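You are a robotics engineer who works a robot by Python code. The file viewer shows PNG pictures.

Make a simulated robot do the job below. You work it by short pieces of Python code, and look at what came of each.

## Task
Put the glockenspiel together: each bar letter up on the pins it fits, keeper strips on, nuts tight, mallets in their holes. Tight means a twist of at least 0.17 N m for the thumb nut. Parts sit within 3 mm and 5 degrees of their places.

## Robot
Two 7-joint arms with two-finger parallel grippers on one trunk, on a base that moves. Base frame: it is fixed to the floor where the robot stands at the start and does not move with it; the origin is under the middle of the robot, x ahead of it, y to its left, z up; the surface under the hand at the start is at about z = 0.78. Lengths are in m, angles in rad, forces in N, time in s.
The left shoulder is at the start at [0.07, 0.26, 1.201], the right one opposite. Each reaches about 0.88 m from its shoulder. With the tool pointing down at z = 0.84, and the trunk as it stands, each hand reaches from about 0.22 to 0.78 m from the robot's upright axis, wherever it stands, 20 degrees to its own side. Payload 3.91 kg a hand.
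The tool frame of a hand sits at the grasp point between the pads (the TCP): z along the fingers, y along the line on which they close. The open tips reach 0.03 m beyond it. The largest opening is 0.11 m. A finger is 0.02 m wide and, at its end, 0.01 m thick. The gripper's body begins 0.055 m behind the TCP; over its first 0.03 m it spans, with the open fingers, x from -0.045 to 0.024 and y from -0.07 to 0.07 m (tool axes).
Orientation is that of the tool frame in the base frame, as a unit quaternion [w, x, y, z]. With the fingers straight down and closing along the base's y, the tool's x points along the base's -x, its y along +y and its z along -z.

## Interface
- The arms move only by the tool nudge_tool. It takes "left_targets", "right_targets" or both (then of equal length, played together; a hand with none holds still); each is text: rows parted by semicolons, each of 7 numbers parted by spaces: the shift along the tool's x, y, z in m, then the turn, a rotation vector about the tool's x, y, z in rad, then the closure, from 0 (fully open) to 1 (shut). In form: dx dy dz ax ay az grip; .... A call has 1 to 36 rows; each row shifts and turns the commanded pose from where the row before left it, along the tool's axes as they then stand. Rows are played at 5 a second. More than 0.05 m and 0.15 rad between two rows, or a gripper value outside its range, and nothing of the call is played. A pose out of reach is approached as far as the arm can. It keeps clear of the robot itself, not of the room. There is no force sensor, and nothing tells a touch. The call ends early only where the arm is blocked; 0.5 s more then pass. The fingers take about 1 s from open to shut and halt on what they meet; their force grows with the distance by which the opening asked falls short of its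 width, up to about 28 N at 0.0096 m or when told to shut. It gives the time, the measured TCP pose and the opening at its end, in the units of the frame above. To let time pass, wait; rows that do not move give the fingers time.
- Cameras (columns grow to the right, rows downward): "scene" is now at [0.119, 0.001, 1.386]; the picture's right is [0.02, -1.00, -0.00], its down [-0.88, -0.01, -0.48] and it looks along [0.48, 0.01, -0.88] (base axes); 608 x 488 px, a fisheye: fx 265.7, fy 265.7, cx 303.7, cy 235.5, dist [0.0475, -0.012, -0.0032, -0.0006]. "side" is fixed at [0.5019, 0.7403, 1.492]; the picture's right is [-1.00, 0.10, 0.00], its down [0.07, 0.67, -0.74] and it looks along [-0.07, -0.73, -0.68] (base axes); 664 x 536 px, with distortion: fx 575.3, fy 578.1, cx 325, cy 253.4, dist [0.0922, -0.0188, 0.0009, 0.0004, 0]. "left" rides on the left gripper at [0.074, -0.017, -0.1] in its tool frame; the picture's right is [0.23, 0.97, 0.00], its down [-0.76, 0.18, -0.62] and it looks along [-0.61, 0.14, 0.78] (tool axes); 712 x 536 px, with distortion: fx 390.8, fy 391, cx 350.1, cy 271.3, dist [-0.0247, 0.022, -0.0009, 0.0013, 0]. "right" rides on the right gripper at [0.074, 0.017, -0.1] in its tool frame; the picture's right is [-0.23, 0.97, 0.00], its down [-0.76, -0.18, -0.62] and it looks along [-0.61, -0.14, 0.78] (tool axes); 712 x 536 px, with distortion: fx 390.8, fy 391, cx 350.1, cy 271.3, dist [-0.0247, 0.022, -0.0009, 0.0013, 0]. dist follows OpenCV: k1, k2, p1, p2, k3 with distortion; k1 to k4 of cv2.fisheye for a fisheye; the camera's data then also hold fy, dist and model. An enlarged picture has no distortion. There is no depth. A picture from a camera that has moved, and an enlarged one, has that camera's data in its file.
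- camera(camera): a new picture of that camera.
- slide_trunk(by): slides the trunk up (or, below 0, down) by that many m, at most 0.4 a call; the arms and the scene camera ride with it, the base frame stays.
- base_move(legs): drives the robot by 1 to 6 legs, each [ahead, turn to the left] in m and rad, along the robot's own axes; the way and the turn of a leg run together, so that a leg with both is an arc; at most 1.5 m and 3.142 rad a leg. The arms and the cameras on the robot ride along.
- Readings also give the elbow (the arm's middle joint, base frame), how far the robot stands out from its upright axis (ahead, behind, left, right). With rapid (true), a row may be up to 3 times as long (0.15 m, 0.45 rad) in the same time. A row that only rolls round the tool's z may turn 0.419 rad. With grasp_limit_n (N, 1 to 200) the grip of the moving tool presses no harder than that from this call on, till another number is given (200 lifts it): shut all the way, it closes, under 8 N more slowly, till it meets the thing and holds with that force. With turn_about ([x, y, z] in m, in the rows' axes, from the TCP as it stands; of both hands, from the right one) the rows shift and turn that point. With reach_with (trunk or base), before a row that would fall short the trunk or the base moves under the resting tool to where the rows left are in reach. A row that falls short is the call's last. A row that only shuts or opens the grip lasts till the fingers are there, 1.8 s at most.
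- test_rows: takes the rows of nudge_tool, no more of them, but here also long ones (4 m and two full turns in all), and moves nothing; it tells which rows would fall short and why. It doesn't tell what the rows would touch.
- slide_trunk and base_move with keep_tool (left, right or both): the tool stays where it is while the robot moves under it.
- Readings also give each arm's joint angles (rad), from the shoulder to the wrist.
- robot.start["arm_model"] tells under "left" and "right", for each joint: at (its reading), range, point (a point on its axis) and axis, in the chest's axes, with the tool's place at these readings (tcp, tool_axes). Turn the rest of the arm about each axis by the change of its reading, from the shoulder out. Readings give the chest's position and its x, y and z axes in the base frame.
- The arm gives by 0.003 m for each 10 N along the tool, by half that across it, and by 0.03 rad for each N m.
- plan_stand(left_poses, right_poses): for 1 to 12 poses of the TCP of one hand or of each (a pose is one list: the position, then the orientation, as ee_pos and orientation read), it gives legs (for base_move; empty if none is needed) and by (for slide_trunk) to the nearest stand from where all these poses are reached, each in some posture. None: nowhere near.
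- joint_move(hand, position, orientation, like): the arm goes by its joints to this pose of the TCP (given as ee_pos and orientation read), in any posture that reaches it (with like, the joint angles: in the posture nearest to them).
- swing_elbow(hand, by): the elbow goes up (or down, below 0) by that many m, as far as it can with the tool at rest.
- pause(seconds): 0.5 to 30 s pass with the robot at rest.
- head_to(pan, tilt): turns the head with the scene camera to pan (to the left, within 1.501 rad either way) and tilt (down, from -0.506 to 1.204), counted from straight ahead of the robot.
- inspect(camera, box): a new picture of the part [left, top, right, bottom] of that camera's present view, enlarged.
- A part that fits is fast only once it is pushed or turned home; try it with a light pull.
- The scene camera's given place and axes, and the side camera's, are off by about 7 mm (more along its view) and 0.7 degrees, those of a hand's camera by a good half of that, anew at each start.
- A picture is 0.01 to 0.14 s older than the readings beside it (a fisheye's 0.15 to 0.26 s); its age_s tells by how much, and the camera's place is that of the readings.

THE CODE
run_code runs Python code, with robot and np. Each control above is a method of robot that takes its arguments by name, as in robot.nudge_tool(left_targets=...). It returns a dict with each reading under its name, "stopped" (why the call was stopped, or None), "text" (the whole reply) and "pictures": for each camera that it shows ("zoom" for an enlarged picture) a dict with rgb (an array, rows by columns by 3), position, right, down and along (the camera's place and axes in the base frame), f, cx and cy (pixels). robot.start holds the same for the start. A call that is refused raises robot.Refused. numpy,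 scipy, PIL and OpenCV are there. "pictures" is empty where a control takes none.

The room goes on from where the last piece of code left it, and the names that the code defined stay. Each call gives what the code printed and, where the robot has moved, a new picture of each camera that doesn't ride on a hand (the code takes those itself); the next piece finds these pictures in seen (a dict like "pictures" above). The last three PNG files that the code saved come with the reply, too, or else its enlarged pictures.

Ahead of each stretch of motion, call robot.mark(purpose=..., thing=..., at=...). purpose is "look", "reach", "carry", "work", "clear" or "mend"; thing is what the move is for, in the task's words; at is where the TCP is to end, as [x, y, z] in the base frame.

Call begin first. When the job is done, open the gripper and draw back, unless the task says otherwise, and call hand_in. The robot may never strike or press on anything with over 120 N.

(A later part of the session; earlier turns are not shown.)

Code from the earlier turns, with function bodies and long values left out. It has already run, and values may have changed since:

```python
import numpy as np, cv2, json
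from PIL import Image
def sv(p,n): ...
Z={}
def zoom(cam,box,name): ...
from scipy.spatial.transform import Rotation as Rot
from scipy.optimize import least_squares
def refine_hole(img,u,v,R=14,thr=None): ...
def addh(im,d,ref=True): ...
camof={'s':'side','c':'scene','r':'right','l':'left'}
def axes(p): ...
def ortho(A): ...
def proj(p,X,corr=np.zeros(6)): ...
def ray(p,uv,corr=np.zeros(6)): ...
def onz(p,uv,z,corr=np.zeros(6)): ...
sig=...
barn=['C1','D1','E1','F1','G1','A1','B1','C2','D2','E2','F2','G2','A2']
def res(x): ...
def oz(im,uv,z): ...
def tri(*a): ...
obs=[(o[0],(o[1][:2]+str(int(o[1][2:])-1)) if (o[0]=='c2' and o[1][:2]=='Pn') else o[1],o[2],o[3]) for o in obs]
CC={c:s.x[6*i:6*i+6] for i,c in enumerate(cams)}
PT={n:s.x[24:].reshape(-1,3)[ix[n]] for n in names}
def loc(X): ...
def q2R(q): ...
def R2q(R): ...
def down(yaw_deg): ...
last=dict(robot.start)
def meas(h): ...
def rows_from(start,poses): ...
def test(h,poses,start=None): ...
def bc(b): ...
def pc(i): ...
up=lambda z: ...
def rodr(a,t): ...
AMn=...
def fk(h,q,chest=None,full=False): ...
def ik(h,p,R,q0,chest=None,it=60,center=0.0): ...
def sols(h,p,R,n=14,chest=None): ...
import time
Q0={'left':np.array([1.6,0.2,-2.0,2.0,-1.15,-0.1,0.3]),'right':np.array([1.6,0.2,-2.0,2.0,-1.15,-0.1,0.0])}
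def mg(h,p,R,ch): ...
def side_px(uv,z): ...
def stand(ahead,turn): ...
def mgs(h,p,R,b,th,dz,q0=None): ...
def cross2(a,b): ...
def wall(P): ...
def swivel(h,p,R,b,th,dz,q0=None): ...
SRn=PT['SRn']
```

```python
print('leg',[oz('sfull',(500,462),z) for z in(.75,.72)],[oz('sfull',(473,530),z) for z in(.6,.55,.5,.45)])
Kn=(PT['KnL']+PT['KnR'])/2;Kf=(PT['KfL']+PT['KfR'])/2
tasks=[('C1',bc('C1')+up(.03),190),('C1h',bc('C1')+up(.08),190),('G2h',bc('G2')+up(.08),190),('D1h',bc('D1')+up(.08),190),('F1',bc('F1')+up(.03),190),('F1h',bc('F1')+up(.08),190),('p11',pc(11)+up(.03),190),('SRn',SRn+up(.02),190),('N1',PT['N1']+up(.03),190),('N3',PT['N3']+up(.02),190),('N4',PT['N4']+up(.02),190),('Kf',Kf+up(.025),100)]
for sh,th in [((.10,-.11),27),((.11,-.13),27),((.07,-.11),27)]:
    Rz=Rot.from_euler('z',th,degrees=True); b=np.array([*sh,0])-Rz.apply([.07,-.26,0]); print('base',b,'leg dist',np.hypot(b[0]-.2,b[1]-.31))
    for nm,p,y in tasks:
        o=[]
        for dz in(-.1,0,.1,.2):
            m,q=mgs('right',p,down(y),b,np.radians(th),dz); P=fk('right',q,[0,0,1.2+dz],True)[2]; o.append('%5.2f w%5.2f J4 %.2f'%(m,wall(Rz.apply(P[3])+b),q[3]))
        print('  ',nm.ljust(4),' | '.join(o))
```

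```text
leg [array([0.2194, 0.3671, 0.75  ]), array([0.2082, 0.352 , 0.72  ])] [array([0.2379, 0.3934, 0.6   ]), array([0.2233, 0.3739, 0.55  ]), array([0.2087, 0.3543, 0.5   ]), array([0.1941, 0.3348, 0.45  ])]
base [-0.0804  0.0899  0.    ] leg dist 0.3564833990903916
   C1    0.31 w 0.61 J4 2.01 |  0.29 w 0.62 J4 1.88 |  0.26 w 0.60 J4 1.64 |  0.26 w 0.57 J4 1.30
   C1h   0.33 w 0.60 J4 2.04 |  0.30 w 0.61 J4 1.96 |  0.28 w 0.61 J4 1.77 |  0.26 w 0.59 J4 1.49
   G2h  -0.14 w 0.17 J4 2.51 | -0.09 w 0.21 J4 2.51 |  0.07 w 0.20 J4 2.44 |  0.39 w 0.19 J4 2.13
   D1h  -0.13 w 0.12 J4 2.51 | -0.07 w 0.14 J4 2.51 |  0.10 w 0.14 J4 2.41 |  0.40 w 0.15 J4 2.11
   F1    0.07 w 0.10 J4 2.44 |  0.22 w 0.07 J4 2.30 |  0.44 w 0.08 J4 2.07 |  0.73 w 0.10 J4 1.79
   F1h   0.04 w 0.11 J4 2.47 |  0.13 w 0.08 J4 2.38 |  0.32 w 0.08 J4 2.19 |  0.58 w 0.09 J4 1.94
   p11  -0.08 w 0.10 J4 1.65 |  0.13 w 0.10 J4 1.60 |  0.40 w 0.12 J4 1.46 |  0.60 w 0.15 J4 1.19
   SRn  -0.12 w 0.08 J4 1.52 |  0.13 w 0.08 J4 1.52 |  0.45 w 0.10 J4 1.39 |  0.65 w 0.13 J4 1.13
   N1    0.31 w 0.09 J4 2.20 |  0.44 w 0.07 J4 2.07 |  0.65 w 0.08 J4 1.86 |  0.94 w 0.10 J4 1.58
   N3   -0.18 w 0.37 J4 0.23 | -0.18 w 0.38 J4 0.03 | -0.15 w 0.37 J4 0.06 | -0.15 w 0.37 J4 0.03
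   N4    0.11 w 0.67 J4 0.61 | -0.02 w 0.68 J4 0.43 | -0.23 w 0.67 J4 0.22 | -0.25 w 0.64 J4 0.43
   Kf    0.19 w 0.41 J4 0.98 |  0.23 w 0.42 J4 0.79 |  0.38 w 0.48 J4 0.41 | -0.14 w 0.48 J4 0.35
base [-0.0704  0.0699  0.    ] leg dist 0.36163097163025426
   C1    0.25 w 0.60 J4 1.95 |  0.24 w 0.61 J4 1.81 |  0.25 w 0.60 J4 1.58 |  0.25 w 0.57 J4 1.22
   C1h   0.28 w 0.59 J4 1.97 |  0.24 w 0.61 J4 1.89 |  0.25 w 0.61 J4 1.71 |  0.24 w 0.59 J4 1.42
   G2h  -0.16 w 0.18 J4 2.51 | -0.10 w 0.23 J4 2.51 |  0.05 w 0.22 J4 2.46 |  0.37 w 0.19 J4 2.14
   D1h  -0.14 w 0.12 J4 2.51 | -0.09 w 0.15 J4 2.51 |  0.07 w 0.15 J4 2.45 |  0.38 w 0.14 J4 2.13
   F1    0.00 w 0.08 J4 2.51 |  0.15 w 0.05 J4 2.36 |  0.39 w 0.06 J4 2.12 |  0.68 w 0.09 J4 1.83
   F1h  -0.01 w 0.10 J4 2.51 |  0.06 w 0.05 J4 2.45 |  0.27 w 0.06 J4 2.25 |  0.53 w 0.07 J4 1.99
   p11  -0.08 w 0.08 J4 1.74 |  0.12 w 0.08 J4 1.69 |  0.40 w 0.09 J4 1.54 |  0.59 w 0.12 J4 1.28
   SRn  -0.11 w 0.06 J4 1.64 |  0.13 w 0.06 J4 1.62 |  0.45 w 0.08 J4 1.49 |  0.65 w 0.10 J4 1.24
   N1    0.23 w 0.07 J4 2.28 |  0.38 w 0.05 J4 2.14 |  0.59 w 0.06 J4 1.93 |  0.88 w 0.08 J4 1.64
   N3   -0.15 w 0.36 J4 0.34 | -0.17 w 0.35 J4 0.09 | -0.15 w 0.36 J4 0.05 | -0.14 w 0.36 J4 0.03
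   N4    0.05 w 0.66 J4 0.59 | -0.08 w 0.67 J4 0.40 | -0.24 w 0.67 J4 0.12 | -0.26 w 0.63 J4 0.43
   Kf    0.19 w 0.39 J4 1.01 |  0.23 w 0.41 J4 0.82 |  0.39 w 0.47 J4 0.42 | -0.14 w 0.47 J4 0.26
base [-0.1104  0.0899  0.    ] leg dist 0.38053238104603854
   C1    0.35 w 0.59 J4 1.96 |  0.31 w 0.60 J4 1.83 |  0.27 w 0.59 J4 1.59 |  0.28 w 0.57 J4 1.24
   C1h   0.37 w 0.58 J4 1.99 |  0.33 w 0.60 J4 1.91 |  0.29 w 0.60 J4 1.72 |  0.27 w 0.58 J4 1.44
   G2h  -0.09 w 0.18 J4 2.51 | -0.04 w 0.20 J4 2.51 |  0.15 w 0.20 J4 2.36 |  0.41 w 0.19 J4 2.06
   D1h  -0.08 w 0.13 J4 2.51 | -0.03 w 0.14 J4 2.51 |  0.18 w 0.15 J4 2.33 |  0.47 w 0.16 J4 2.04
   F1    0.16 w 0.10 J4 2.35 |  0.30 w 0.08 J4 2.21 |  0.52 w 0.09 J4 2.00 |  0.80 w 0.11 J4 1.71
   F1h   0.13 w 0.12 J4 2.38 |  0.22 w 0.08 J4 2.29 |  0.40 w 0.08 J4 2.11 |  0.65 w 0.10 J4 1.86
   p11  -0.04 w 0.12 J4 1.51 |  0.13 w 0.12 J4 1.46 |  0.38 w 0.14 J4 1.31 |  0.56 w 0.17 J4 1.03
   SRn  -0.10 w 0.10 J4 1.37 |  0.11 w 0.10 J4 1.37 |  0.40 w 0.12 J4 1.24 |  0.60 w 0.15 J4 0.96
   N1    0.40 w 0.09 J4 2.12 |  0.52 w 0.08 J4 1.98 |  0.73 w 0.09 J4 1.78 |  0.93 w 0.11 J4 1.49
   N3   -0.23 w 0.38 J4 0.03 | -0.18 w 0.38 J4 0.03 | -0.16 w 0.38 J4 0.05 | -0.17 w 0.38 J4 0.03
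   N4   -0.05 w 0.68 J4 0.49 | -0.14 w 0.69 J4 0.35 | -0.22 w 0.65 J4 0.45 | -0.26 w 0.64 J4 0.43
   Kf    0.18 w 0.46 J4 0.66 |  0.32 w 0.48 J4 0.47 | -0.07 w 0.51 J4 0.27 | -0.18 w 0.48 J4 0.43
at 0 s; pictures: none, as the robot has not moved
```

```python
for b,th in [((-.15,.03),45),((-.13,.07),36),((-.17,.02),48)]:
  for fw in (0,.13):
    Rz=Rot.from_euler('z',th,degrees=True); bb=np.array([*b,0])+Rz.apply([fw,0,0]); print('base',bb,th,'shoulder',bb+Rz.apply([.07,-.26,0]),'leg dist',round(np.hypot(bb[0]-.2,bb[1]-.33),3))
    for nm,p,y in (tasks[:9]+[('p0',pc(0)+up(.03),190)] if fw==0 else tasks[7:]+[('N2',PT['N2']+up(.02),190)]):
        o=[]
        for dz in((.2,) if fw==0 else (0,.1,.2)):
            m,q=mgs('right',p,down(y),bb,np.radians(th),dz); P=fk('right',q,[0,0,1.2+dz],True)[2]; o.append('%5.2f w%5.2f'%(m,wall(Rz.apply(P[3])+bb)))
        print('  ',nm.ljust(4),' | '.join(o),np.round(q,2))
```

```text
base [-0.15  0.03  0.  ] 45 shoulder [ 0.0833 -0.1044  0.    ] leg dist 0.461
   C1    0.33 w 0.58 [ 1.    0.23 -1.73  1.31 -1.13 -0.46  0.06]
   C1h   0.31 w 0.59 [ 1.16  0.24 -1.85  1.49 -1.16 -0.36  0.27]
   G2h   0.41 w 0.21 [ 0.5   1.24 -1.42  2.1  -0.87 -0.67 -0.38]
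   D1h   0.43 w 0.18 [ 0.37  1.35 -1.38  2.08 -0.7  -0.62 -0.55]
   F1    0.76 w 0.15 [ 0.05  1.44 -1.42  1.75 -0.21 -0.31 -0.92]
   F1h   0.61 w 0.14 [ 0.1   1.57 -1.46  1.9  -0.23 -0.33 -0.89]
   p11   0.85 w 0.18 [ 0.44  1.39 -1.4   1.16 -0.62  0.17 -1.12]
   SRn   0.99 w 0.16 [ 0.3   1.44 -1.42  1.11 -0.47  0.29 -1.13]
   N1    0.97 w 0.15 [ 0.    1.44 -1.43  1.54 -0.14 -0.1  -0.96]
   p0    0.45 w 0.32 [ 0.93  0.95 -1.54  1.47 -1.02 -0.3  -0.53]
base [-0.0581  0.1219  0.    ] 45 shoulder [ 0.1753 -0.0124  0.    ] leg dist 0.332
   SRn   0.50 w 0.17 |  0.49 w 0.18 |  1.04 w 0.21 [-0.11  1.52 -1.51  1.22  0.06  0.3  -0.95]
   N1    0.36 w 0.16 |  0.72 w 0.21 |  0.84 w 0.21 [-0.31  1.41 -1.55  1.5   0.29 -0.08 -0.99]
   N3    0.37 w 0.37 |  0.05 w 0.38 | -0.06 w 0.38 [ 0.62  0.84 -2.39  0.03  0.04  0.98 -0.4 ]
   N4    0.28 w 0.62 |  0.32 w 0.63 |  0.42 w 0.67 [ 1.01  0.2  -1.55  0.57 -1.05 -0.2  -0.65]
   Kf    0.23 w 0.36 |  0.38 w 0.38 |  0.51 w 0.43 [ 0.88  0.86 -1.48  0.87 -0.95 -0.06  0.59]
   N2    0.36 w 0.24 |  0.61 w 0.28 | -0.00 w 0.35 [ 0.54  0.94 -2.21  0.18 -0.    0.86 -0.6 ]
base [-0.13  0.07  0.  ] 36 shoulder [ 0.0795 -0.0992  0.    ] leg dist 0.42
   C1    0.31 w 0.58 [ 0.99  0.12 -1.76  1.32 -1.16 -0.49  0.03]
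   C1h   0.29 w 0.59 [ 1.16  0.12 -1.89  1.5  -1.17 -0.38  0.25]
   G2h   0.43 w 0.20 [ 0.61  1.16 -1.48  2.09 -0.96 -0.68 -0.43]
   D1h   0.45 w 0.17 [ 0.48  1.28 -1.4   2.07 -0.83 -0.62 -0.61]
   F1    0.78 w 0.13 [ 0.19  1.41 -1.4   1.73 -0.38 -0.31 -1.03]
   F1h   0.63 w 0.12 [ 0.25  1.53 -1.42  1.88 -0.42 -0.33 -0.98]
   p11   0.68 w 0.17 [ 0.64  1.28 -1.42  1.09 -0.79  0.11 -1.28]
   SRn   0.76 w 0.16 [ 0.54  1.34 -1.42  1.03 -0.71  0.22 -1.35]
   N1    1.00 w 0.13 [ 0.16  1.41 -1.4   1.51 -0.33 -0.1  -1.11]
   p0    0.41 w 0.32 [ 0.99  0.83 -1.6   1.46 -1.05 -0.32 -0.58]
base [-0.0248  0.1464  0.    ] 36 shoulder [ 0.1846 -0.0228  0.    ] leg dist 0.29
   SRn   0.59 w 0.15 |  0.79 w 0.16 |  1.05 w 0.18 [ 0.13  1.52 -1.46  1.27 -0.25  0.23 -1.18]
   N1    0.47 w 0.15 |  0.67 w 0.17 |  0.96 w 0.17 [-0.18  1.45 -1.49  1.56  0.1  -0.11 -1.14]
   N3    0.31 w 0.34 |  0.14 w 0.38 | -0.06 w 0.37 [ 0.97  0.81 -2.57  0.43 -0.03  0.75 -0.46]
   N4    0.29 w 0.62 |  0.30 w 0.63 |  0.40 w 0.67 [ 1.    0.04 -1.54  0.53 -1.06 -0.28 -0.71]
   Kf    0.25 w 0.35 |  0.35 w 0.37 |  0.47 w 0.41 [ 0.94  0.73 -1.51  0.91 -0.99 -0.14  0.57]
   N2    0.29 w 0.22 |  0.51 w 0.26 |  0.29 w 0.34 [ 0.77  0.89 -2.06  0.33 -0.47  0.69 -1.1 ]
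base [-0.17  0.02  0.  ] 48 shoulder [ 0.0701 -0.102   0.    ] leg dist 0.483
   C1    0.35 w 0.58 [ 1.01  0.29 -1.71  1.3  -1.12 -0.44  0.03]
   C1h   0.32 w 0.59 [ 1.16  0.32 -1.83  1.48 -1.15 -0.35  0.23]
   G2h   0.44 w 0.22 [ 0.48  1.28 -1.4   2.07 -0.83 -0.63 -0.4 ]
   D1h   0.46 w 0.19 [ 0.35  1.39 -1.39  2.05 -0.65 -0.57 -0.55]
   F1    0.79 w 0.16 [ 0.03  1.45 -1.43  1.72 -0.18 -0.26 -0.88]
   F1h   0.64 w 0.16 [ 0.08  1.58 -1.47  1.87 -0.19 -0.28 -0.85]
   p11   0.88 w 0.19 [ 0.4   1.39 -1.4   1.1  -0.58  0.23 -1.09]
   SRn   1.02 w 0.18 [ 0.25  1.44 -1.42  1.05 -0.42  0.35 -1.08]
   N1    1.01 w 0.16 [-0.03  1.45 -1.44  1.5  -0.1  -0.06 -0.92]
   p0    0.46 w 0.33 [ 0.91  0.99 -1.52  1.42 -1.   -0.27 -0.56]
base [-0.083   0.1166  0.    ] 48 shoulder [ 0.157  -0.0053  0.    ] leg dist 0.354
   SRn   0.50 w 0.18 |  0.31 w 0.19 |  0.98 w 0.23 [-0.17  1.49 -1.53  1.12  0.14  0.36 -0.86]
   N1    0.33 w 0.17 |  0.78 w 0.23 |  0.81 w 0.22 [-0.34  1.4  -1.56  1.45  0.33 -0.04 -0.92]
   N3    0.09 w 0.40 | -0.02 w 0.39 | -0.09 w 0.38 [ 0.55  0.89 -2.32  0.03  0.05  0.99 -0.39]
   N4    0.28 w 0.62 |  0.32 w 0.64 |  0.44 w 0.69 [ 1.02  0.23 -1.6   0.48 -1.02 -0.11 -0.68]
   Kf    0.23 w 0.37 |  0.39 w 0.40 |  0.52 w 0.45 [ 0.88  0.86 -1.49  0.74 -0.94  0.03  0.53]
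   N2    0.37 w 0.27 |  0.53 w 0.32 | -0.03 w 0.34 [ 0.58  1.08 -2.21  0.43 -0.02  0.73 -0.62]
at 0 s; pictures: none, as the robot has not moved
```

```python
bA=np.array([-.154,.015,0]); thA=0.8; dzA=0.2
def tolocal(p,R,b=bA,th=thA,dz=dzA):
    Rz=Rot.from_euler('z',-th); return Rz.apply(p-b)-up(dz),Rz*R
pC=tolocal(bc('C1')+up(.06),down(190)); print(pC[0])
way=[(np.array([.40,-.19,1.20]),down(-40)),(np.array([.48,-.17,1.05]),down(-100)),(np.array([.48,-.13,.85]),down(-170)),pC]
print(test('right',way)['text'])
seq=[]
for i,b in list(enumerate(barn)):
    y=190 if i<12 else 100
    seq.append([tolocal(bc(b)+up(.07),down(y)),tolocal(bc(b)+up(.026),down(y)),tolocal(pc(i)+up(.06),down(y)),tolocal(pc(i)+up(.026),down(y))])
    print(b,test('right',way+seq[-1])['text'])
zoom('right',[130,180,250,300],'rf1'); zoom('right',[480,110,600,230],'rf2')
```

```text
[ 0.463  -0.1113  0.6624]
every row is in reach
C1 every row is in reach
D1 every row is in reach
E1 every row is in reach
F1 every row is in reach
G1 every row is in reach
A1 every row is in reach
B1 every row is in reach
C2 every row is in reach
D2 every row is in reach
E2 every row is in reach
F2 every row is in reach
G2 every row is in reach
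A2 every row is in reach
rf1 (539, 712, 3) 1742.8 1074.5 409.4
rf2 (539, 712, 3) 1747.5 -495.7 723.3
at 0 s; pictures: scene, side, rf1.png, rf2.png
```

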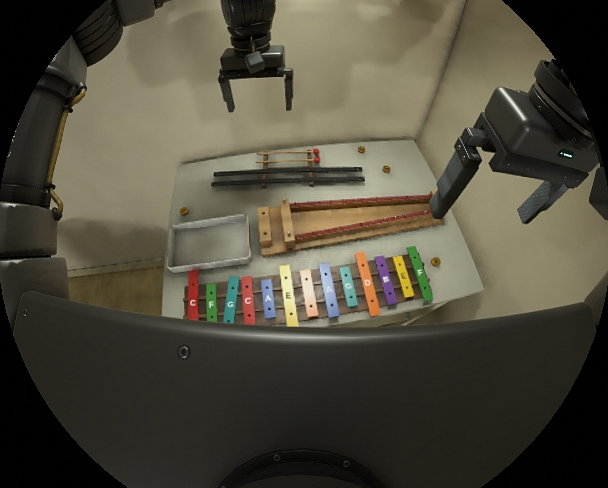

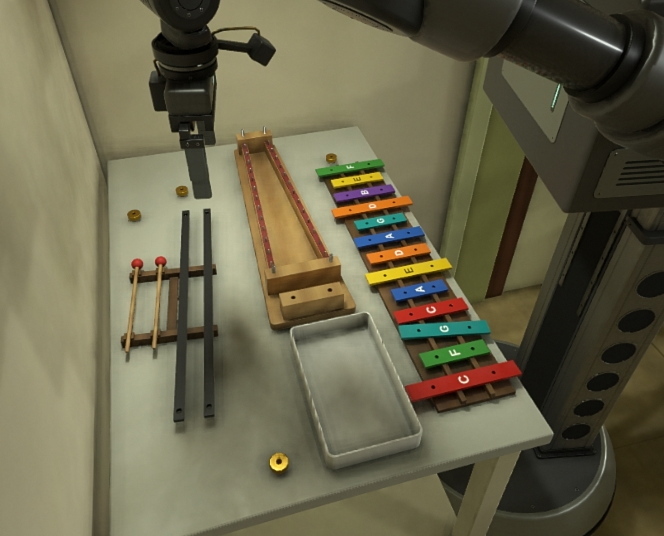

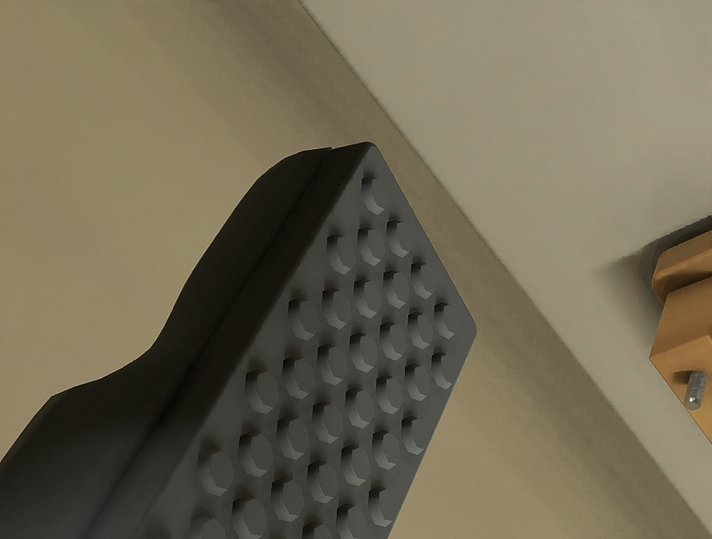

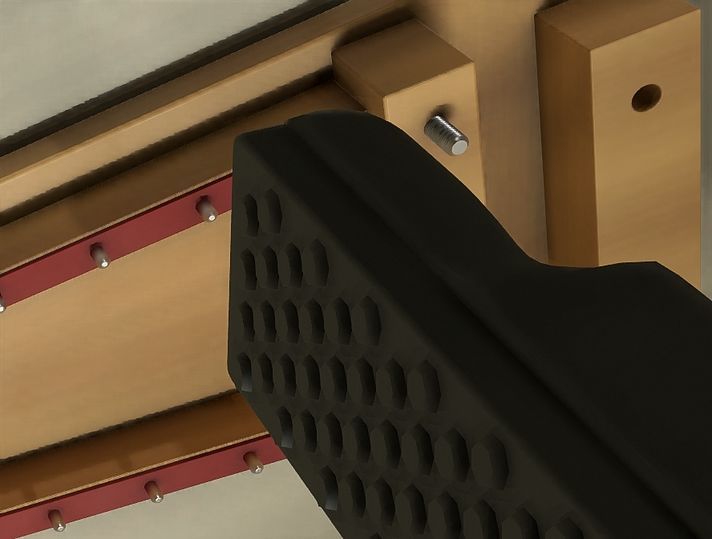

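```python
def upd(r):
    for k,v in r.items():
        if k not in('pictures','text'): last[k]=v
    if r.get('stopped'): print('STOPPED:',r['stopped'])
    return r
robot.mark(purpose='reach',thing='long C bar',at=list(bc('C1')+up(.026)))
r=upd(robot.base_move(legs=[[-0.19,0.0],[0.04,0.80]])); print(r['text'])
r=upd(robot.slide_trunk(by=0.2)); 
r=upd(robot.head_to(pan=-0.85,tilt=1.0)); print(r['text'])
```

```text
time_s: 3.8
left_ee_pos: [0.19, 0.5027, 1.1006]
left_orientation: [0.001, -0.384, 0.923, 0.0]
left_grip_width: 0.1099
left_joint angles: [2.042, 0.105, -1.909, 1.246, -1.461, 0.534, 2.662]
left_elbow: [-0.0542, 0.497, 1.3635]
right_ee_pos: [0.1587, 0.0636, 1.2204]
right_orientation: [0.0, -0.383, 0.924, 0.002]
right_grip_width: 0.11
right_joint angles: [2.552, 0.618, -1.422, 2.51, -1.143, 1.016, -2.512]
right_elbow: [0.3398, -0.1319, 1.4737]
trunk travel left (down, up): [-0.711, 0.229]
robot x, y, heading: [-0.1571, 0.0174, 0.788]
stands out: [0.641, 0.284, 0.347, 0.524]
chest position: [-0.1534, 0.0144, 1.2016]
chest axes: [[0.7061, 0.7081, 0.0004], [-0.7081, 0.7061, 0.0008], [0.0003, -0.0009, 1.0]]
head pan, tilt: [0.016, 1.073]
time_s: 8.1
left_ee_pos: [0.1909, 0.5043, 1.3005]
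left_orientation: [0.0, -0.383, 0.924, 0.0]
left_grip_width: 0.1099
left_joint angles: [2.042, 0.105, -1.909, 1.244, -1.463, 0.532, 2.66]
left_elbow: [-0.0532, 0.4969, 1.5608]
right_ee_pos: [0.1594, 0.0639, 1.4202]
right_orientation: [0.0, -0.383, 0.924, 0.001]
right_grip_width: 0.11
right_joint angles: [2.55, 0.618, -1.421, 2.512, -1.141, 1.016, -2.508]
right_elbow: [0.3428, -0.1319, 1.6765]
trunk travel left (down, up): [-0.911, 0.029]
robot x, y, heading: [-0.1571, 0.0174, 0.786]
stands out: [0.642, 0.284, 0.348, 0.523]
chest position: [-0.1538, 0.0153, 1.4019]
chest axes: [[0.7065, 0.7077, -0.0002], [-0.7077, 0.7066, 0.0001], [0.0002, 0.0001, 1.0]]
head pan, tilt: [-0.85, 1.0]
at 8 s; pictures: scene, side
```

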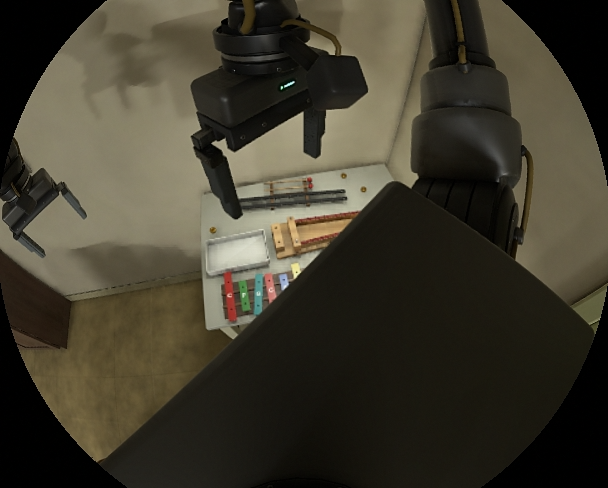

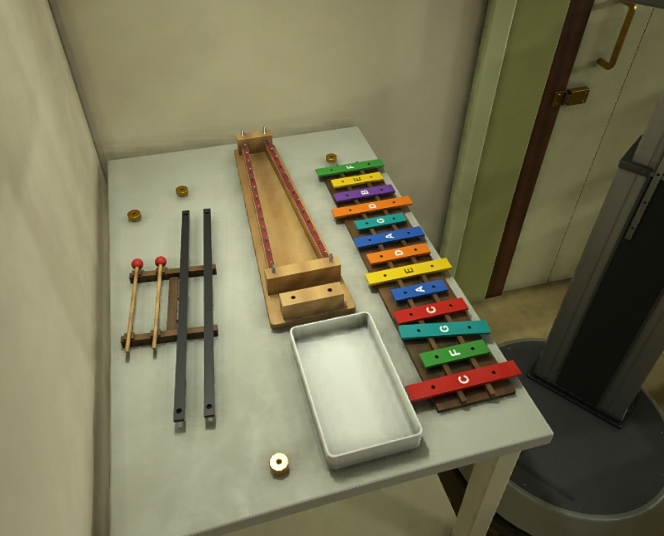

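```python
est={h:[*meas(h)] for h in('left','right')}; grip={'left':0.0,'right':0.0}
def G(w): return float(np.clip(1-w/0.11,0,1))
def plan(start,way,vl=0.045,va=0.14,acc=3.0,blend=0.04,vend=None):
    """start=(p,R,g); way=[(p,R,g[,blend])]; smooth rows at 5 Hz"""
    P=[np.array(start[0],float)]+[np.array(w[0],float) for w in way]; Rs=[start[1]]+[w[1] for w in way]; Gs=[start[2]]+[w[2] for w in way]
    n=len(P); L=[max(np.linalg.norm(P[i+1]-P[i]),(Rs[i].inv()*Rs[i+1]).magnitude()*vl/va,1e-6) for i in range(n-1)]
    def seg(i,t): return (P[i]+(P[i+1]-P[i])*t,Rs[i]*Rot.from_rotvec((Rs[i].inv()*Rs[i+1]).as_rotvec()*t),Gs[i]+(Gs[i+1]-Gs[i])*t)
    def mix(a,b,t): return (a[0]+(b[0]-a[0])*t,a[1]*Rot.from_rotvec((a[1].inv()*b[1]).as_rotvec()*t),a[2]+(b[2]-a[2])*t)
    bl=[0]+[(way[i-1][3] if len(way[i-1])>3 else blend) for i in range(1,n-1)]+[0]
    D=[]
    for i in range(n-1):
        t0=min(bl[i]/L[i],0.5); t1=1-min(bl[i+1]/L[i],0.5)
        D+=[seg(i,t) for t in np.linspace(t0,t1,20)]
        if i<n-2 and bl[i+1]>0:
            a=seg(i,t1);c=seg(i+1,min(bl[i+1]/L[i+1],0.5));b=seg(i,1)
            D+=[mix(mix(a,b,t),mix(b,c,t),t) for t in np.linspace(0,1,16)[1:-1]]
    ds=np.array([max(np.linalg.norm(D[i+1][0]-D[i][0])/vl,(D[i][1].inv()*D[i+1][1]).magnitude()/va,1e-9) for i in range(len(D)-1)])
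    S=np.r_[0,np.cumsum(ds)]; tot=S[-1]
    if tot>=acc: T=tot+acc; vp=1; ta=acc
    else: ta=np.sqrt(tot*acc); T=2*ta; vp=ta/acc
    N=max(1,int(np.ceil(T-0.3))) if tot<acc*0.5 else int(np.ceil(T)); out=[]
    for k in range(1,N+1):
        t=T*k/N
        s_=0.5*vp/ta*t*t if t<ta else (tot-0.5*vp/ta*(T-t)**2 if t>T-ta else 0.5*vp*ta+vp*(t-ta))
        j=min(np.searchsorted(S,s_,side='right')-1,len(ds)-1); out.append(mix(D[j],D[j+1],min(1,(s_-S[j])/ds[j])))
    out[-1]=(P[-1],Rs[-1],Gs[-1]); return out
def report(h):
    p,R=meas(h); e=np.array(last[h+'_elbow'])
    print('t',last['time_s'],h,'meas',p,'meas-est mm',np.round((p-est[h][0])*1e3,1),'deg',np.round(np.degrees((R*est[h][1].inv()).as_rotvec()),2),'w',last[h+'_grip_width'],'elbow wall %.3f'%wall(e),'q',np.round(last[h+'_joint angles'],2),'chest z',last['chest position'][2])
def play(h,poses,quiet=False,**kw):
    for i in range(0,len(poses),36):
        ch=poses[i:i+36]
        r=upd(getattr(robot,'nudge_tool')(**{h+'_targets':rows_from(est[h],ch)},**kw))
        est[h]=[ch[-1][0].copy(),ch[-1][1]]; grip[h]=ch[-1][2]
        if r.get('stopped'): print(r['text']); est[h]=[*meas(h)]; raise RuntimeError('stopped')
    if not quiet: report(h)
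    return r
def go(h,way,check=True,kw={},quiet=False,**k):
    poses=plan((*est[h],grip[h]),way,**k)
    if check:
        t=robot.test_rows(**{h+'_targets':rows_from(est[h],poses if len(poses)<=36 else poses[1::2]+[poses[-1]])})['text']
        if 'every row' not in t: print(t); raise RuntimeError('reach')
    return play(h,poses,quiet=quiet,**kw)
def setgrip(h,g,**kw): return play(h,[(est[h][0],est[h][1],g)],**kw)
def toworld(p,R,b=np.array([-.1538,.015,0]),th=0.786,dz=0.2):
    Rz=Rot.from_euler('z',th); return Rz.apply(p)+b+up(dz),Rz*R
YB=190.25
w=[toworld(*x) for x in way[:3]]
wp=[(w[0][0],w[0][1],0.1,.08),(w[1][0],w[1][1],.3,.1),(w[2][0]+up(.02),w[2][1],.55,.1),(bc('C1')+up(.11),down(YB),G(.040))]
print(len(plan((*est['right'],0),wp)))
robot.mark(purpose='reach',thing='long C bar',at=list(bc('C1')+up(.026)))
go('right',wp)
shots=[]
def snap(h,name,box=None):
    r=robot.camera(camera=h) if box is None else robot.inspect(camera=h,box=box)
    p=r['pictures'][h if box is None else 'zoom']; p=dict(p); p['tool']=meas(h) if h in est else None; p['hand']=h; Z[name]=p; sv(p,name+'.png'); return p
p=snap('right','h1',[0,0,712,536]); print({k:v for k,v in p.items() if k!='rgb'})
```

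```text
30
t 14.7 right meas [0.2476 0.2698 0.913 ] meas-est mm [-0.8  0.2  0.6] deg [-0.33 -0.14 -0.04] w 0.0402 elbow wall 0.611 q [ 1.33  0.18 -2.06  1.54 -1.04 -0.22  0.4 ] chest z 1.4035
{'position': array([0.3219, 0.2653, 1.0111]), 'right': array([-0.0496, -0.9988,  0.0031]), 'down': array([-0.7827,  0.0408,  0.621 ]), 'along': array([-0.6204,  0.0284, -0.7838]), 'f': 388.8, 'cx': 351.4, 'cy': 272.1, 'age_s': 0.049, 'tool': (array([0.2476, 0.2698, 0.913 ]), Rotation.from_matrix(array([[ 0.9842,  0.1773,  0.0025],
                            [ 0.1773, -0.9841, -0.0058],
                            [ 0.0015,  0.0062, -1.    ]]))), 'hand': 'right'}
at 15 s; pictures: scene, side, h1.png
```

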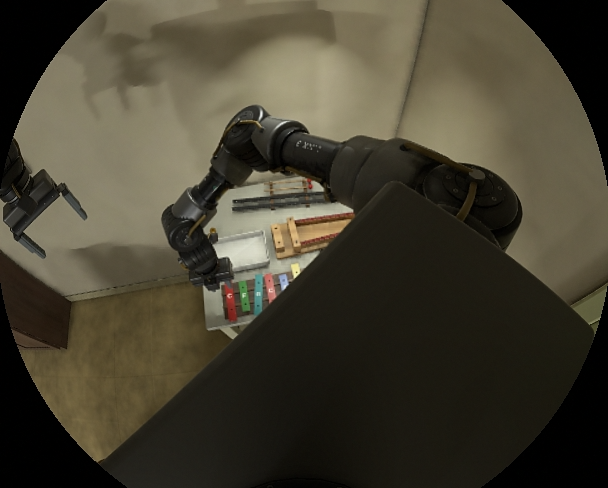

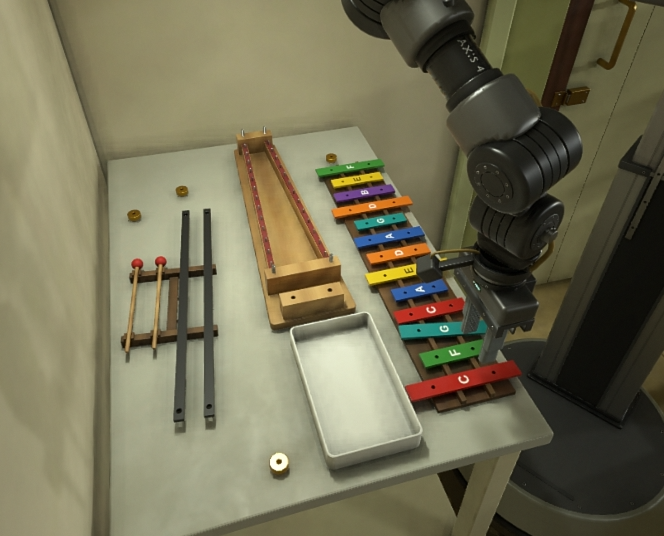

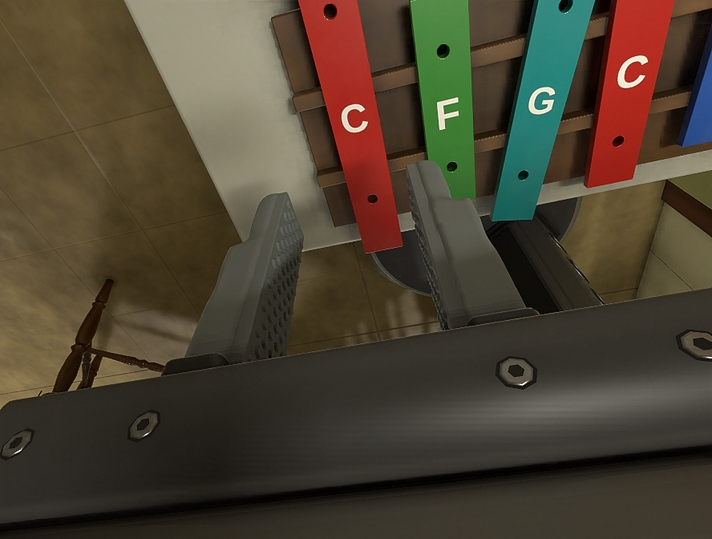

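```python
for p,(tp,tR) in [(Z['h1'],Z['h1']['tool']),(robot.start['pictures']['right'],(np.array(robot.start['right_ee_pos']),q2R(robot.start['right_orientation'])))]:
    print(tR.inv().apply(p['position']-tp)); print(tR.inv().apply(axes(p)))
snap('right','h1a',[290,0,570,215]); snap('right','h1b',[240,140,440,290]); snap('right','h1c',[480,0,712,190])
for n in ['h1a','h1b']: print(Z[n]['position'],Z[n]['tool'][0],Z[n]['f'],Z[n]['cx'],Z[n]['cy'])
```

```text
[ 0.0725  0.0182 -0.0979]
[[-0.2259  0.9742  0.0026]
 [-0.7622 -0.1751 -0.6232]
 [-0.6067 -0.1428  0.7821]]
[ 0.0739  0.0173 -0.0989]
[[-0.2267  0.974  -0.0028]
 [-0.7617 -0.179  -0.6227]
 [-0.607  -0.139   0.7825]]
[0.3219 0.2653 1.0111] [0.2476 0.2698 0.913 ] 973.3 156.7 678.9
[0.3219 0.2653 1.0111] [0.2476 0.2698 0.913 ] 1386.5 392.5 469.7
at 15 s; pictures: h1a.png, h1b.png, h1c.png
```

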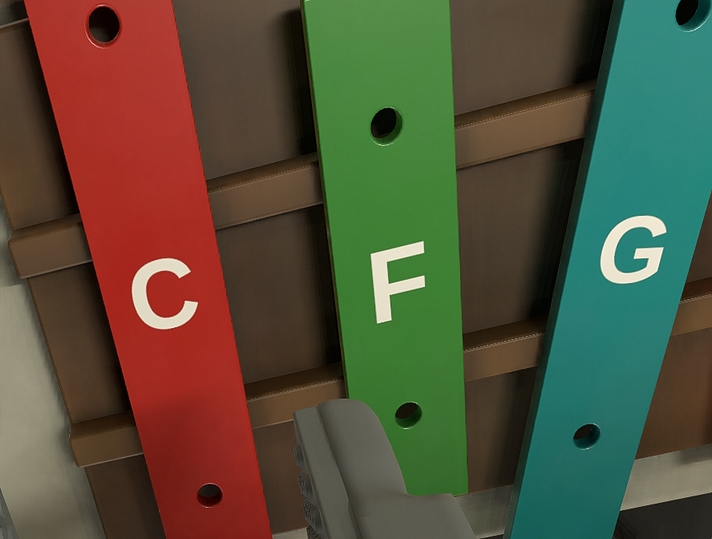

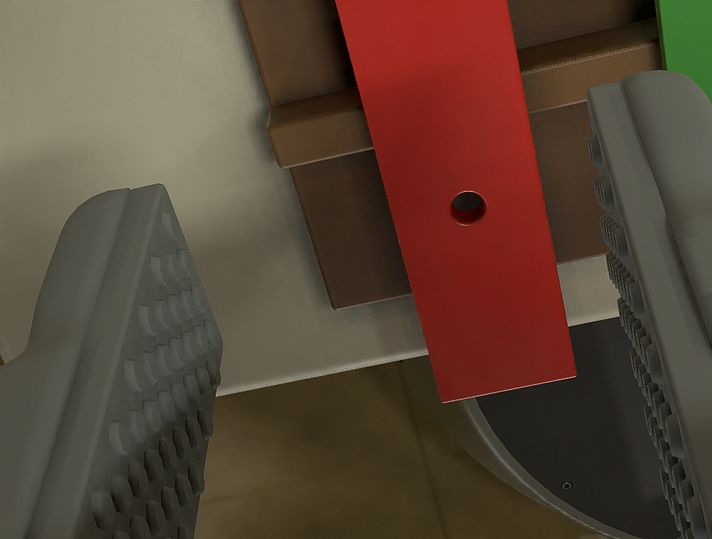

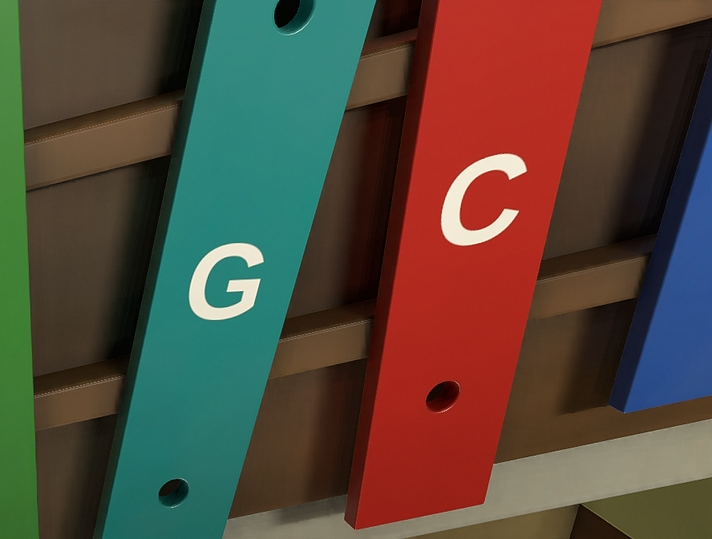

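```python
H0p=np.array([0.074,0.017,-0.1]); H0A=ortho(np.array([[-0.2268,0.9739,0.0],[-0.7615,-0.1775,-0.6230],[-0.6068,-0.1412,0.7822]]))
def handcam(tp,tR,Hc):
    A=Rot.from_rotvec(Hc[3:]).as_matrix()@H0A; pos=H0p+Hc[:3]@H0A
    return tp+tR.apply(pos),tR.apply(A)
def pj(p,cam,X):
    c=(np.asarray(X)-cam[0])@cam[1].T; return np.stack([p['f']*c[...,0]/c[...,2]+p['cx'],p['f']*c[...,1]/c[...,2]+p['cy']],-1)
def bp(p,cam,uv,X0,n=(0,0,1)):
    d=np.array([(uv[0]-p['cx'])/p['f'],(uv[1]-p['cy'])/p['f'],1.])@cam[1]; n=np.array(n,float); return cam[0]+d*((np.asarray(X0)-cam[0])@n)/(d@n)
def avgtool(p):
    tp,tR=p['tool']; R2=Rot.from_matrix(ortho(axes(p)).T@H0A); R=tR*Rot.from_rotvec((tR.inv()*R2).as_rotvec()/2)
    return (tp+p['position']-R.apply(H0p))/2,R
def rect(p,cam,X0,half,res=1e-4,e1=(1,0,0),e2=(0,1,0)):
    g=np.arange(-half,half+res/2,res); a,b=np.meshgrid(g,g); X=np.asarray(X0)+a[...,None]*np.array(e1)+b[...,None]*np.array(e2)
    uv=pj(p,cam,X).astype(np.float32); return cv2.remap(p['rgb'].astype(np.float32),uv[...,0],uv[...,1],cv2.INTER_CUBIC,borderMode=cv2.BORDER_REPLICATE),g
def fitcirc(p,cam,X0,r=0.0032,search=0.004,e1=(1,0,0),e2=(0,1,0),rs=(0.94,0.97,1,1.03,1.06)):
    im,g=rect(p,cam,X0,search+r*1.1+0.001,e1=e1,e2=e2); im=cv2.GaussianBlur(im,(0,0),0.9)
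    gx=cv2.Sobel(im,cv2.CV_32F,1,0,ksize=3)/8; gy=cv2.Sobel(im,cv2.CV_32F,0,1,ksize=3)/8
    n=len(g);c=n//2;S=int(search/1e-4); best=None
    yy,xx=np.mgrid[c-S:c+S+1,c-S:c+S+1].astype(np.float32)
    for k in rs:
        sc=0
        for t in np.linspace(0,2*np.pi,48,endpoint=False):
            d=np.linalg.norm(gx*np.cos(t)+gy*np.sin(t),axis=2).astype(np.float32); d=np.sqrt(d+0.5)
            sc=sc+cv2.remap(d,xx+np.float32(k*r/1e-4*np.cos(t)),yy+np.float32(k*r/1e-4*np.sin(t)),cv2.INTER_LINEAR)
        j,i=np.unravel_index(np.argmax(sc),sc.shape)
        if best is None or sc[j,i]>best[0]: best=(sc[j,i],i-S,j-S,k*r)
    X=np.asarray(X0)+best[1]*1e-4*np.array(e1)+best[2]*1e-4*np.array(e2)
    return X,best[3],best[0]/48
def circ(X,r,e1=(1,0,0),e2=(0,1,0)):
    t=np.linspace(0,2*np.pi,40)[:,None]; return np.asarray(X)+r*(np.cos(t)*np.array(e1)+np.sin(t)*np.array(e2))
def draw(img,uv,col=(0,255,255)): cv2.polylines(img,[np.round(np.asarray(uv)*16).astype(np.int32)],False,col,1,cv2.LINE_AA,4)
HC=CC['right'].copy()
hobs=[]   # (stop, image, point name, uv, sigma)
T1=avgtool(Z['h1']); cam=handcam(*T1,HC)
for im,ns in [('h1a',['C1f','C1n','F2f','F2n','G1n']),('h1b',['C1n']),('h1c',['G1n','C2n'])]:
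    I=Z[im]['rgb'].copy()
    for n in ns:
        X,r,sc=fitcirc(Z[im],cam,PT[n],search=0.006); uv=pj(Z[im],cam,X); print(im,n,(X-PT[n])*1e3,r,sc,uv); draw(I,pj(Z[im],cam,circ(X,r))); hobs.append(('h1',im,n,uv,0.7))
    Image.fromarray(I).save(im+'o.png')
```

```text
h1a C1f [ 5.1 -4.1  0. ] 0.003008 5.5198493 [102.9315  26.7729]
h1a C1n [ 4.  -4.2  0. ] 0.003008 4.93953 [209.0467 495.0808]
h1a F2f [ 5.  -4.8  0. ] 0.003008 5.707463 [385.6588 125.7384]
h1a F2n [ 4.3 -5.   0. ] 0.003008 5.288381 [407.9542 414.4968]
h1a G1n [ 4.3 -5.5  0. ] 0.003008 5.4552383 [586.2627 435.8521]
h1b C1n [ 4.  -4.3  0. ] 0.003008 4.923186 [467.6675 207.813 ]
h1c G1n [ 4.3 -5.5  0. ] 0.003008 5.3653617 [172.9992 492.1636]
h1c C2n [ 4.4 -6.   0. ] 0.003008 5.3186107 [441.7387 396.0727]
at 15 s; pictures: h1ao.png, h1bo.png, h1co.png
```

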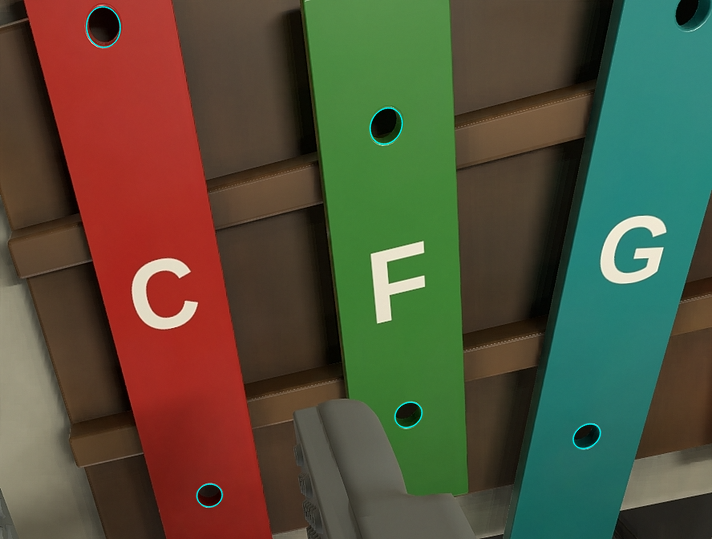

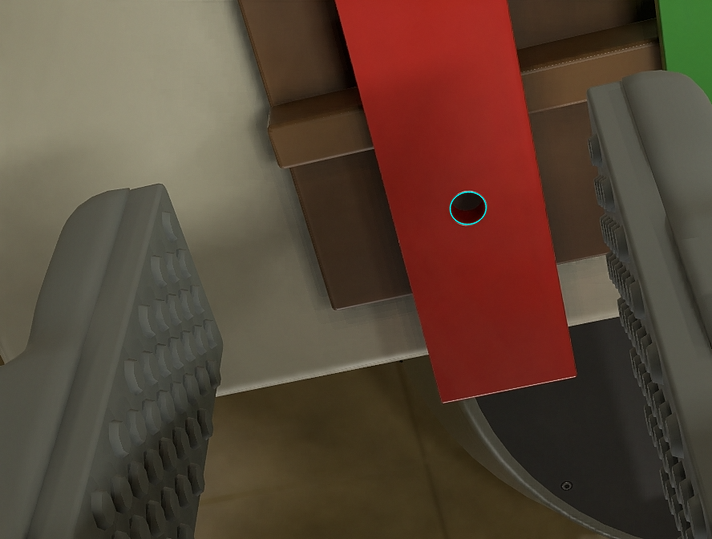

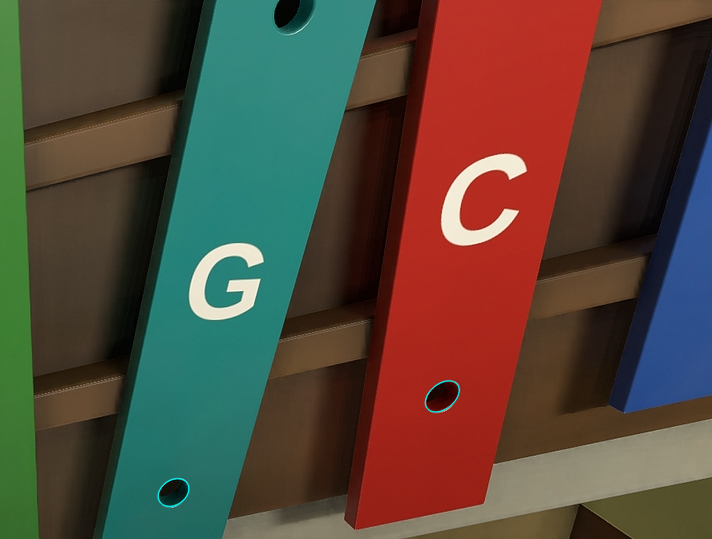

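```python
hobs=[]
for im,ns in [('h1a',['C1f','C1n','F2f','F2n','G1n']),('h1b',['C1n']),('h1c',['G1n','C2n'])]:
    for n in ns:
        X,r,sc=fitcirc(Z[im],cam,PT[n]+[.0045,-.005,0],r=0.003,search=0.002,rs=(.9,.925,.95,.975,1,1.025)); hobs.append(('h1',im,n,pj(Z[im],cam,X),0.7)); print(n,r,end='; ')
p0=dict(robot.start['pictures']['right']); p0['tool']=(np.array(robot.start['right_ee_pos']),q2R(robot.start['right_orientation']))
stops={'h0':avgtool(p0),'h1':T1}
hobs+=[('h0',o[0],o[1],o[2],o[3]) for o in obs if o[0][0]=='r']
fobs=[o for o in obs if o[0][0]!='r']
fing=[('rf1',.11,-1,1,(372,142)),('rf1',.11,-1,-1,(477,331)),('rf2',.11,1,1,(234,135)),('rf2',.11,1,-1,(227,373)),('h1b',.0402,-1,1,(164,184)),('h1b',.0402,-1,-1,(222,352)),('h1b',.0402,1,1,(587,89))]
from scipy.sparse import lil_matrix
ST={k:np.zeros(6) for k in stops}; FG=np.array([0.009,0.0005,0.03])
def stop_pose(k,d): return stops[k][0]+d[:3],Rot.from_rotvec(d[3:])*stops[k][1]
def bundle(verbose=True):
    global HC,FG,PT,CC,ST
    sk=list(stops); nm=list(PT); ix={n:i for i,n in enumerate(nm)}; fc=['side','scene','left']
    o1=18;o2=24;o3=27;o4=o3+6*len(sk)
    gf={im:[o for o in fobs if o[0]==im] for im in {o[0] for o in fobs}}
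    gf={im:([ix[o[1]] for o in oo],np.array([o[2] for o in oo]),np.array([o[3] for o in oo])[:,None]) for im,oo in gf.items()}
    gh={k:[o for o in hobs if (o[0],o[1])==k] for k in {(o[0],o[1]) for o in hobs}}
    gh={k:([ix[o[2]] for o in oo],np.array([o[3] for o in oo]),np.array([o[4] for o in oo])[:,None]) for k,oo in gh.items()}
    grps=[[ix[n] for n in nm if f(n)] for f in (lambda n:n[:2] in barn,lambda n:n[0]=='P',lambda n:n[0]=='N',lambda n:n[0]=='S',lambda n:n[0]=='K')]
    def res(x):
        X=x[o4:].reshape(-1,3); Hc=x[o1:o2]; fg=x[o2:o3]; r=[]
        for im,(ii,uv,sg) in gf.items():
            j=fc.index(camof[im[0]]); r.append(((proj(Z[im],X[ii],x[6*j:6*j+6])-uv)/sg).ravel())
        cams_={k:handcam(*stop_pose(k,x[o3+6*j:o3+6*j+6]),Hc) for j,k in enumerate(sk)}
        for (k,im),(ii,uv,sg) in gh.items(): r.append(((pj(Z[im],cams_[k],X[ii])-uv)/sg).ravel())
        c0=handcam(np.zeros(3),Rot.identity(),Hc)
        for im,w,sy,sx,uv in fing: r.append((pj(Z[im],c0,[sx*fg[0],sy*(w/2+fg[1]),fg[2]])-uv)/2.5)
        for j,c in enumerate(fc): r.append(x[6*j:6*j+6]/sig[c])
        r.append(Hc/sig['right']); r.append((fg-[0.009,0.0005,0.03])/[.001,.0007,.0003])
        r.append((x[o3:o4].reshape(-1,6)/[.0007,.0007,.0007,.002,.002,.002]).ravel())
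        for g in grps: z=X[g,2]; r.append((z-z.mean())/0.0002)
        return np.concatenate(r)
    x0=np.r_[np.concatenate([CC[c] for c in fc]),HC,FG,np.concatenate([ST.get(k,np.zeros(6)) for k in sk]),np.array([PT[n] for n in nm]).ravel()]
    s=least_squares(res,x0,loss='soft_l1',f_scale=2,x_scale=0.001,max_nfev=25); x=s.x
    for j,c in enumerate(fc): CC[c]=x[6*j:6*j+6]
    HC=x[o1:o2];FG=x[o2:o3]; ST={k:x[o3+6*j:o3+6*j+6] for j,k in enumerate(sk)}; PT={n:x[o4:].reshape(-1,3)[ix[n]] for n in nm}
    if verbose:
        sd=np.sqrt(np.diag(np.linalg.inv(s.jac.T@s.jac)))
        print('\ncost',s.cost,'HC',HC*1e3,'sd',sd[o1:o2]*1e3,'FG',FG*1e3); print({k:np.round(v*1e3,1) for k,v in ST.items()}); print(CC)
        c0=handcam(np.zeros(3),Rot.identity(),HC); print([np.round(pj(Z[im],c0,[sx*FG[0],sy*(w/2+FG[1]),FG[2]])-uv,1) for im,w,sy,sx,uv in fing])
        for n in ['C1f','C1n','Pf0','Pn0','Pf12','Pn12']: print(n,PT[n],sd[o4+3*ix[n]:o4+3*ix[n]+3]*1e3)
t=time.time(); bundle(); print(time.time()-t)
```

```text
C1f 0.0027; C1n 0.003; F2f 0.003; F2n 0.003; G1n 0.003; C1n 0.003; G1n 0.003; C2n 0.003; 
cost 25.583546164905474 HC [-0.8122  2.4455 10.4934  2.5327 -5.8345 -6.6394] sd [0.3877 0.3911 0.6705 2.36   2.4237 1.4597] FG [ 9.7017  0.7821 29.9571]
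{'h0': array([ 0.2,  0.2,  0.3,  0.5, -0.7,  0.3]), 'h1': array([-0.1,  0. , -0.2,  0.1, -0. ,  0.7])}
{'side': array([-0.0006, -0.001 ,  0.0035, -0.0044, -0.006 ,  0.0019]), 'scene': array([ 0.0002,  0.0017, -0.0056, -0.0073,  0.0038,  0.0054]), 'right': array([ 0.0003,  0.0039,  0.0046,  0.0023, -0.0049, -0.0042]), 'left': array([-0.0025, -0.0031,  0.0037, -0.0021,  0.0041, -0.0098])}
[array([ 0. , -0.2]), array([0.6, 0.6]), array([-0. ,  0.8]), array([0.4, 1.8]), array([-1.9, -0.3]), array([ 0.4, -6.6]), array([-0.1,  0.2])]
C1f [0.298  0.2748 0.8007] [0.6592 0.7074 1.2739]
C1n [0.2054 0.2578 0.8007] [0.7261 0.6755 1.2623]
Pf0 [0.5169 0.0302 0.833 ] [0.9358 0.8967 1.2819]
Pn0 [0.4241 0.0137 0.833 ] [0.8109 0.8286 1.279 ]
Pf12 [ 0.5604 -0.3395  0.833 ] [1.308  1.3457 1.2825]
Pn12 [ 0.5104 -0.3483  0.833 ] [1.2578 1.3724 1.2811]
4.319284677505493
at 15 s; pictures: none, as the robot has not moved
```

```python
est['right']=[*stop_pose('h1',ST['h1'])]
def byaw(b): d=PT[b+'f']-PT[b+'n']; return np.degrees(np.arctan2(d[1],d[0]))+180
print(byaw('C1'),bc('C1'))
go('right',[(bc('C1')+up(.042),down(byaw('C1')),G(.038))])
p=snap('right','h2',[0,0,712,536]); snap('right','h2a',[250,0,570,260])
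T=avgtool(p); cam=handcam(*T,HC); I=p['rgb'].copy()
for n in ['C1f','C1n','F2f','F2n','G1f','G1n','C2n']: draw(I,pj(p,cam,circ(PT[n],.003)))
Image.fromarray(I).save('o.png')
```

```text
190.3795667524391 [0.2517 0.2663 0.8007]
t 16.3 right meas [0.2521 0.2676 0.8427] meas-est mm [ 0.4  1.3 -0. ] deg [ 0.07  0.47 -0.17] w 0.0384 elbow wall 0.612 q [ 1.22  0.14 -2.13  1.34 -0.9  -0.2   0.26] chest z 1.4014
at 16 s; pictures: scene, side, h2.png, h2a.png, o.png
```

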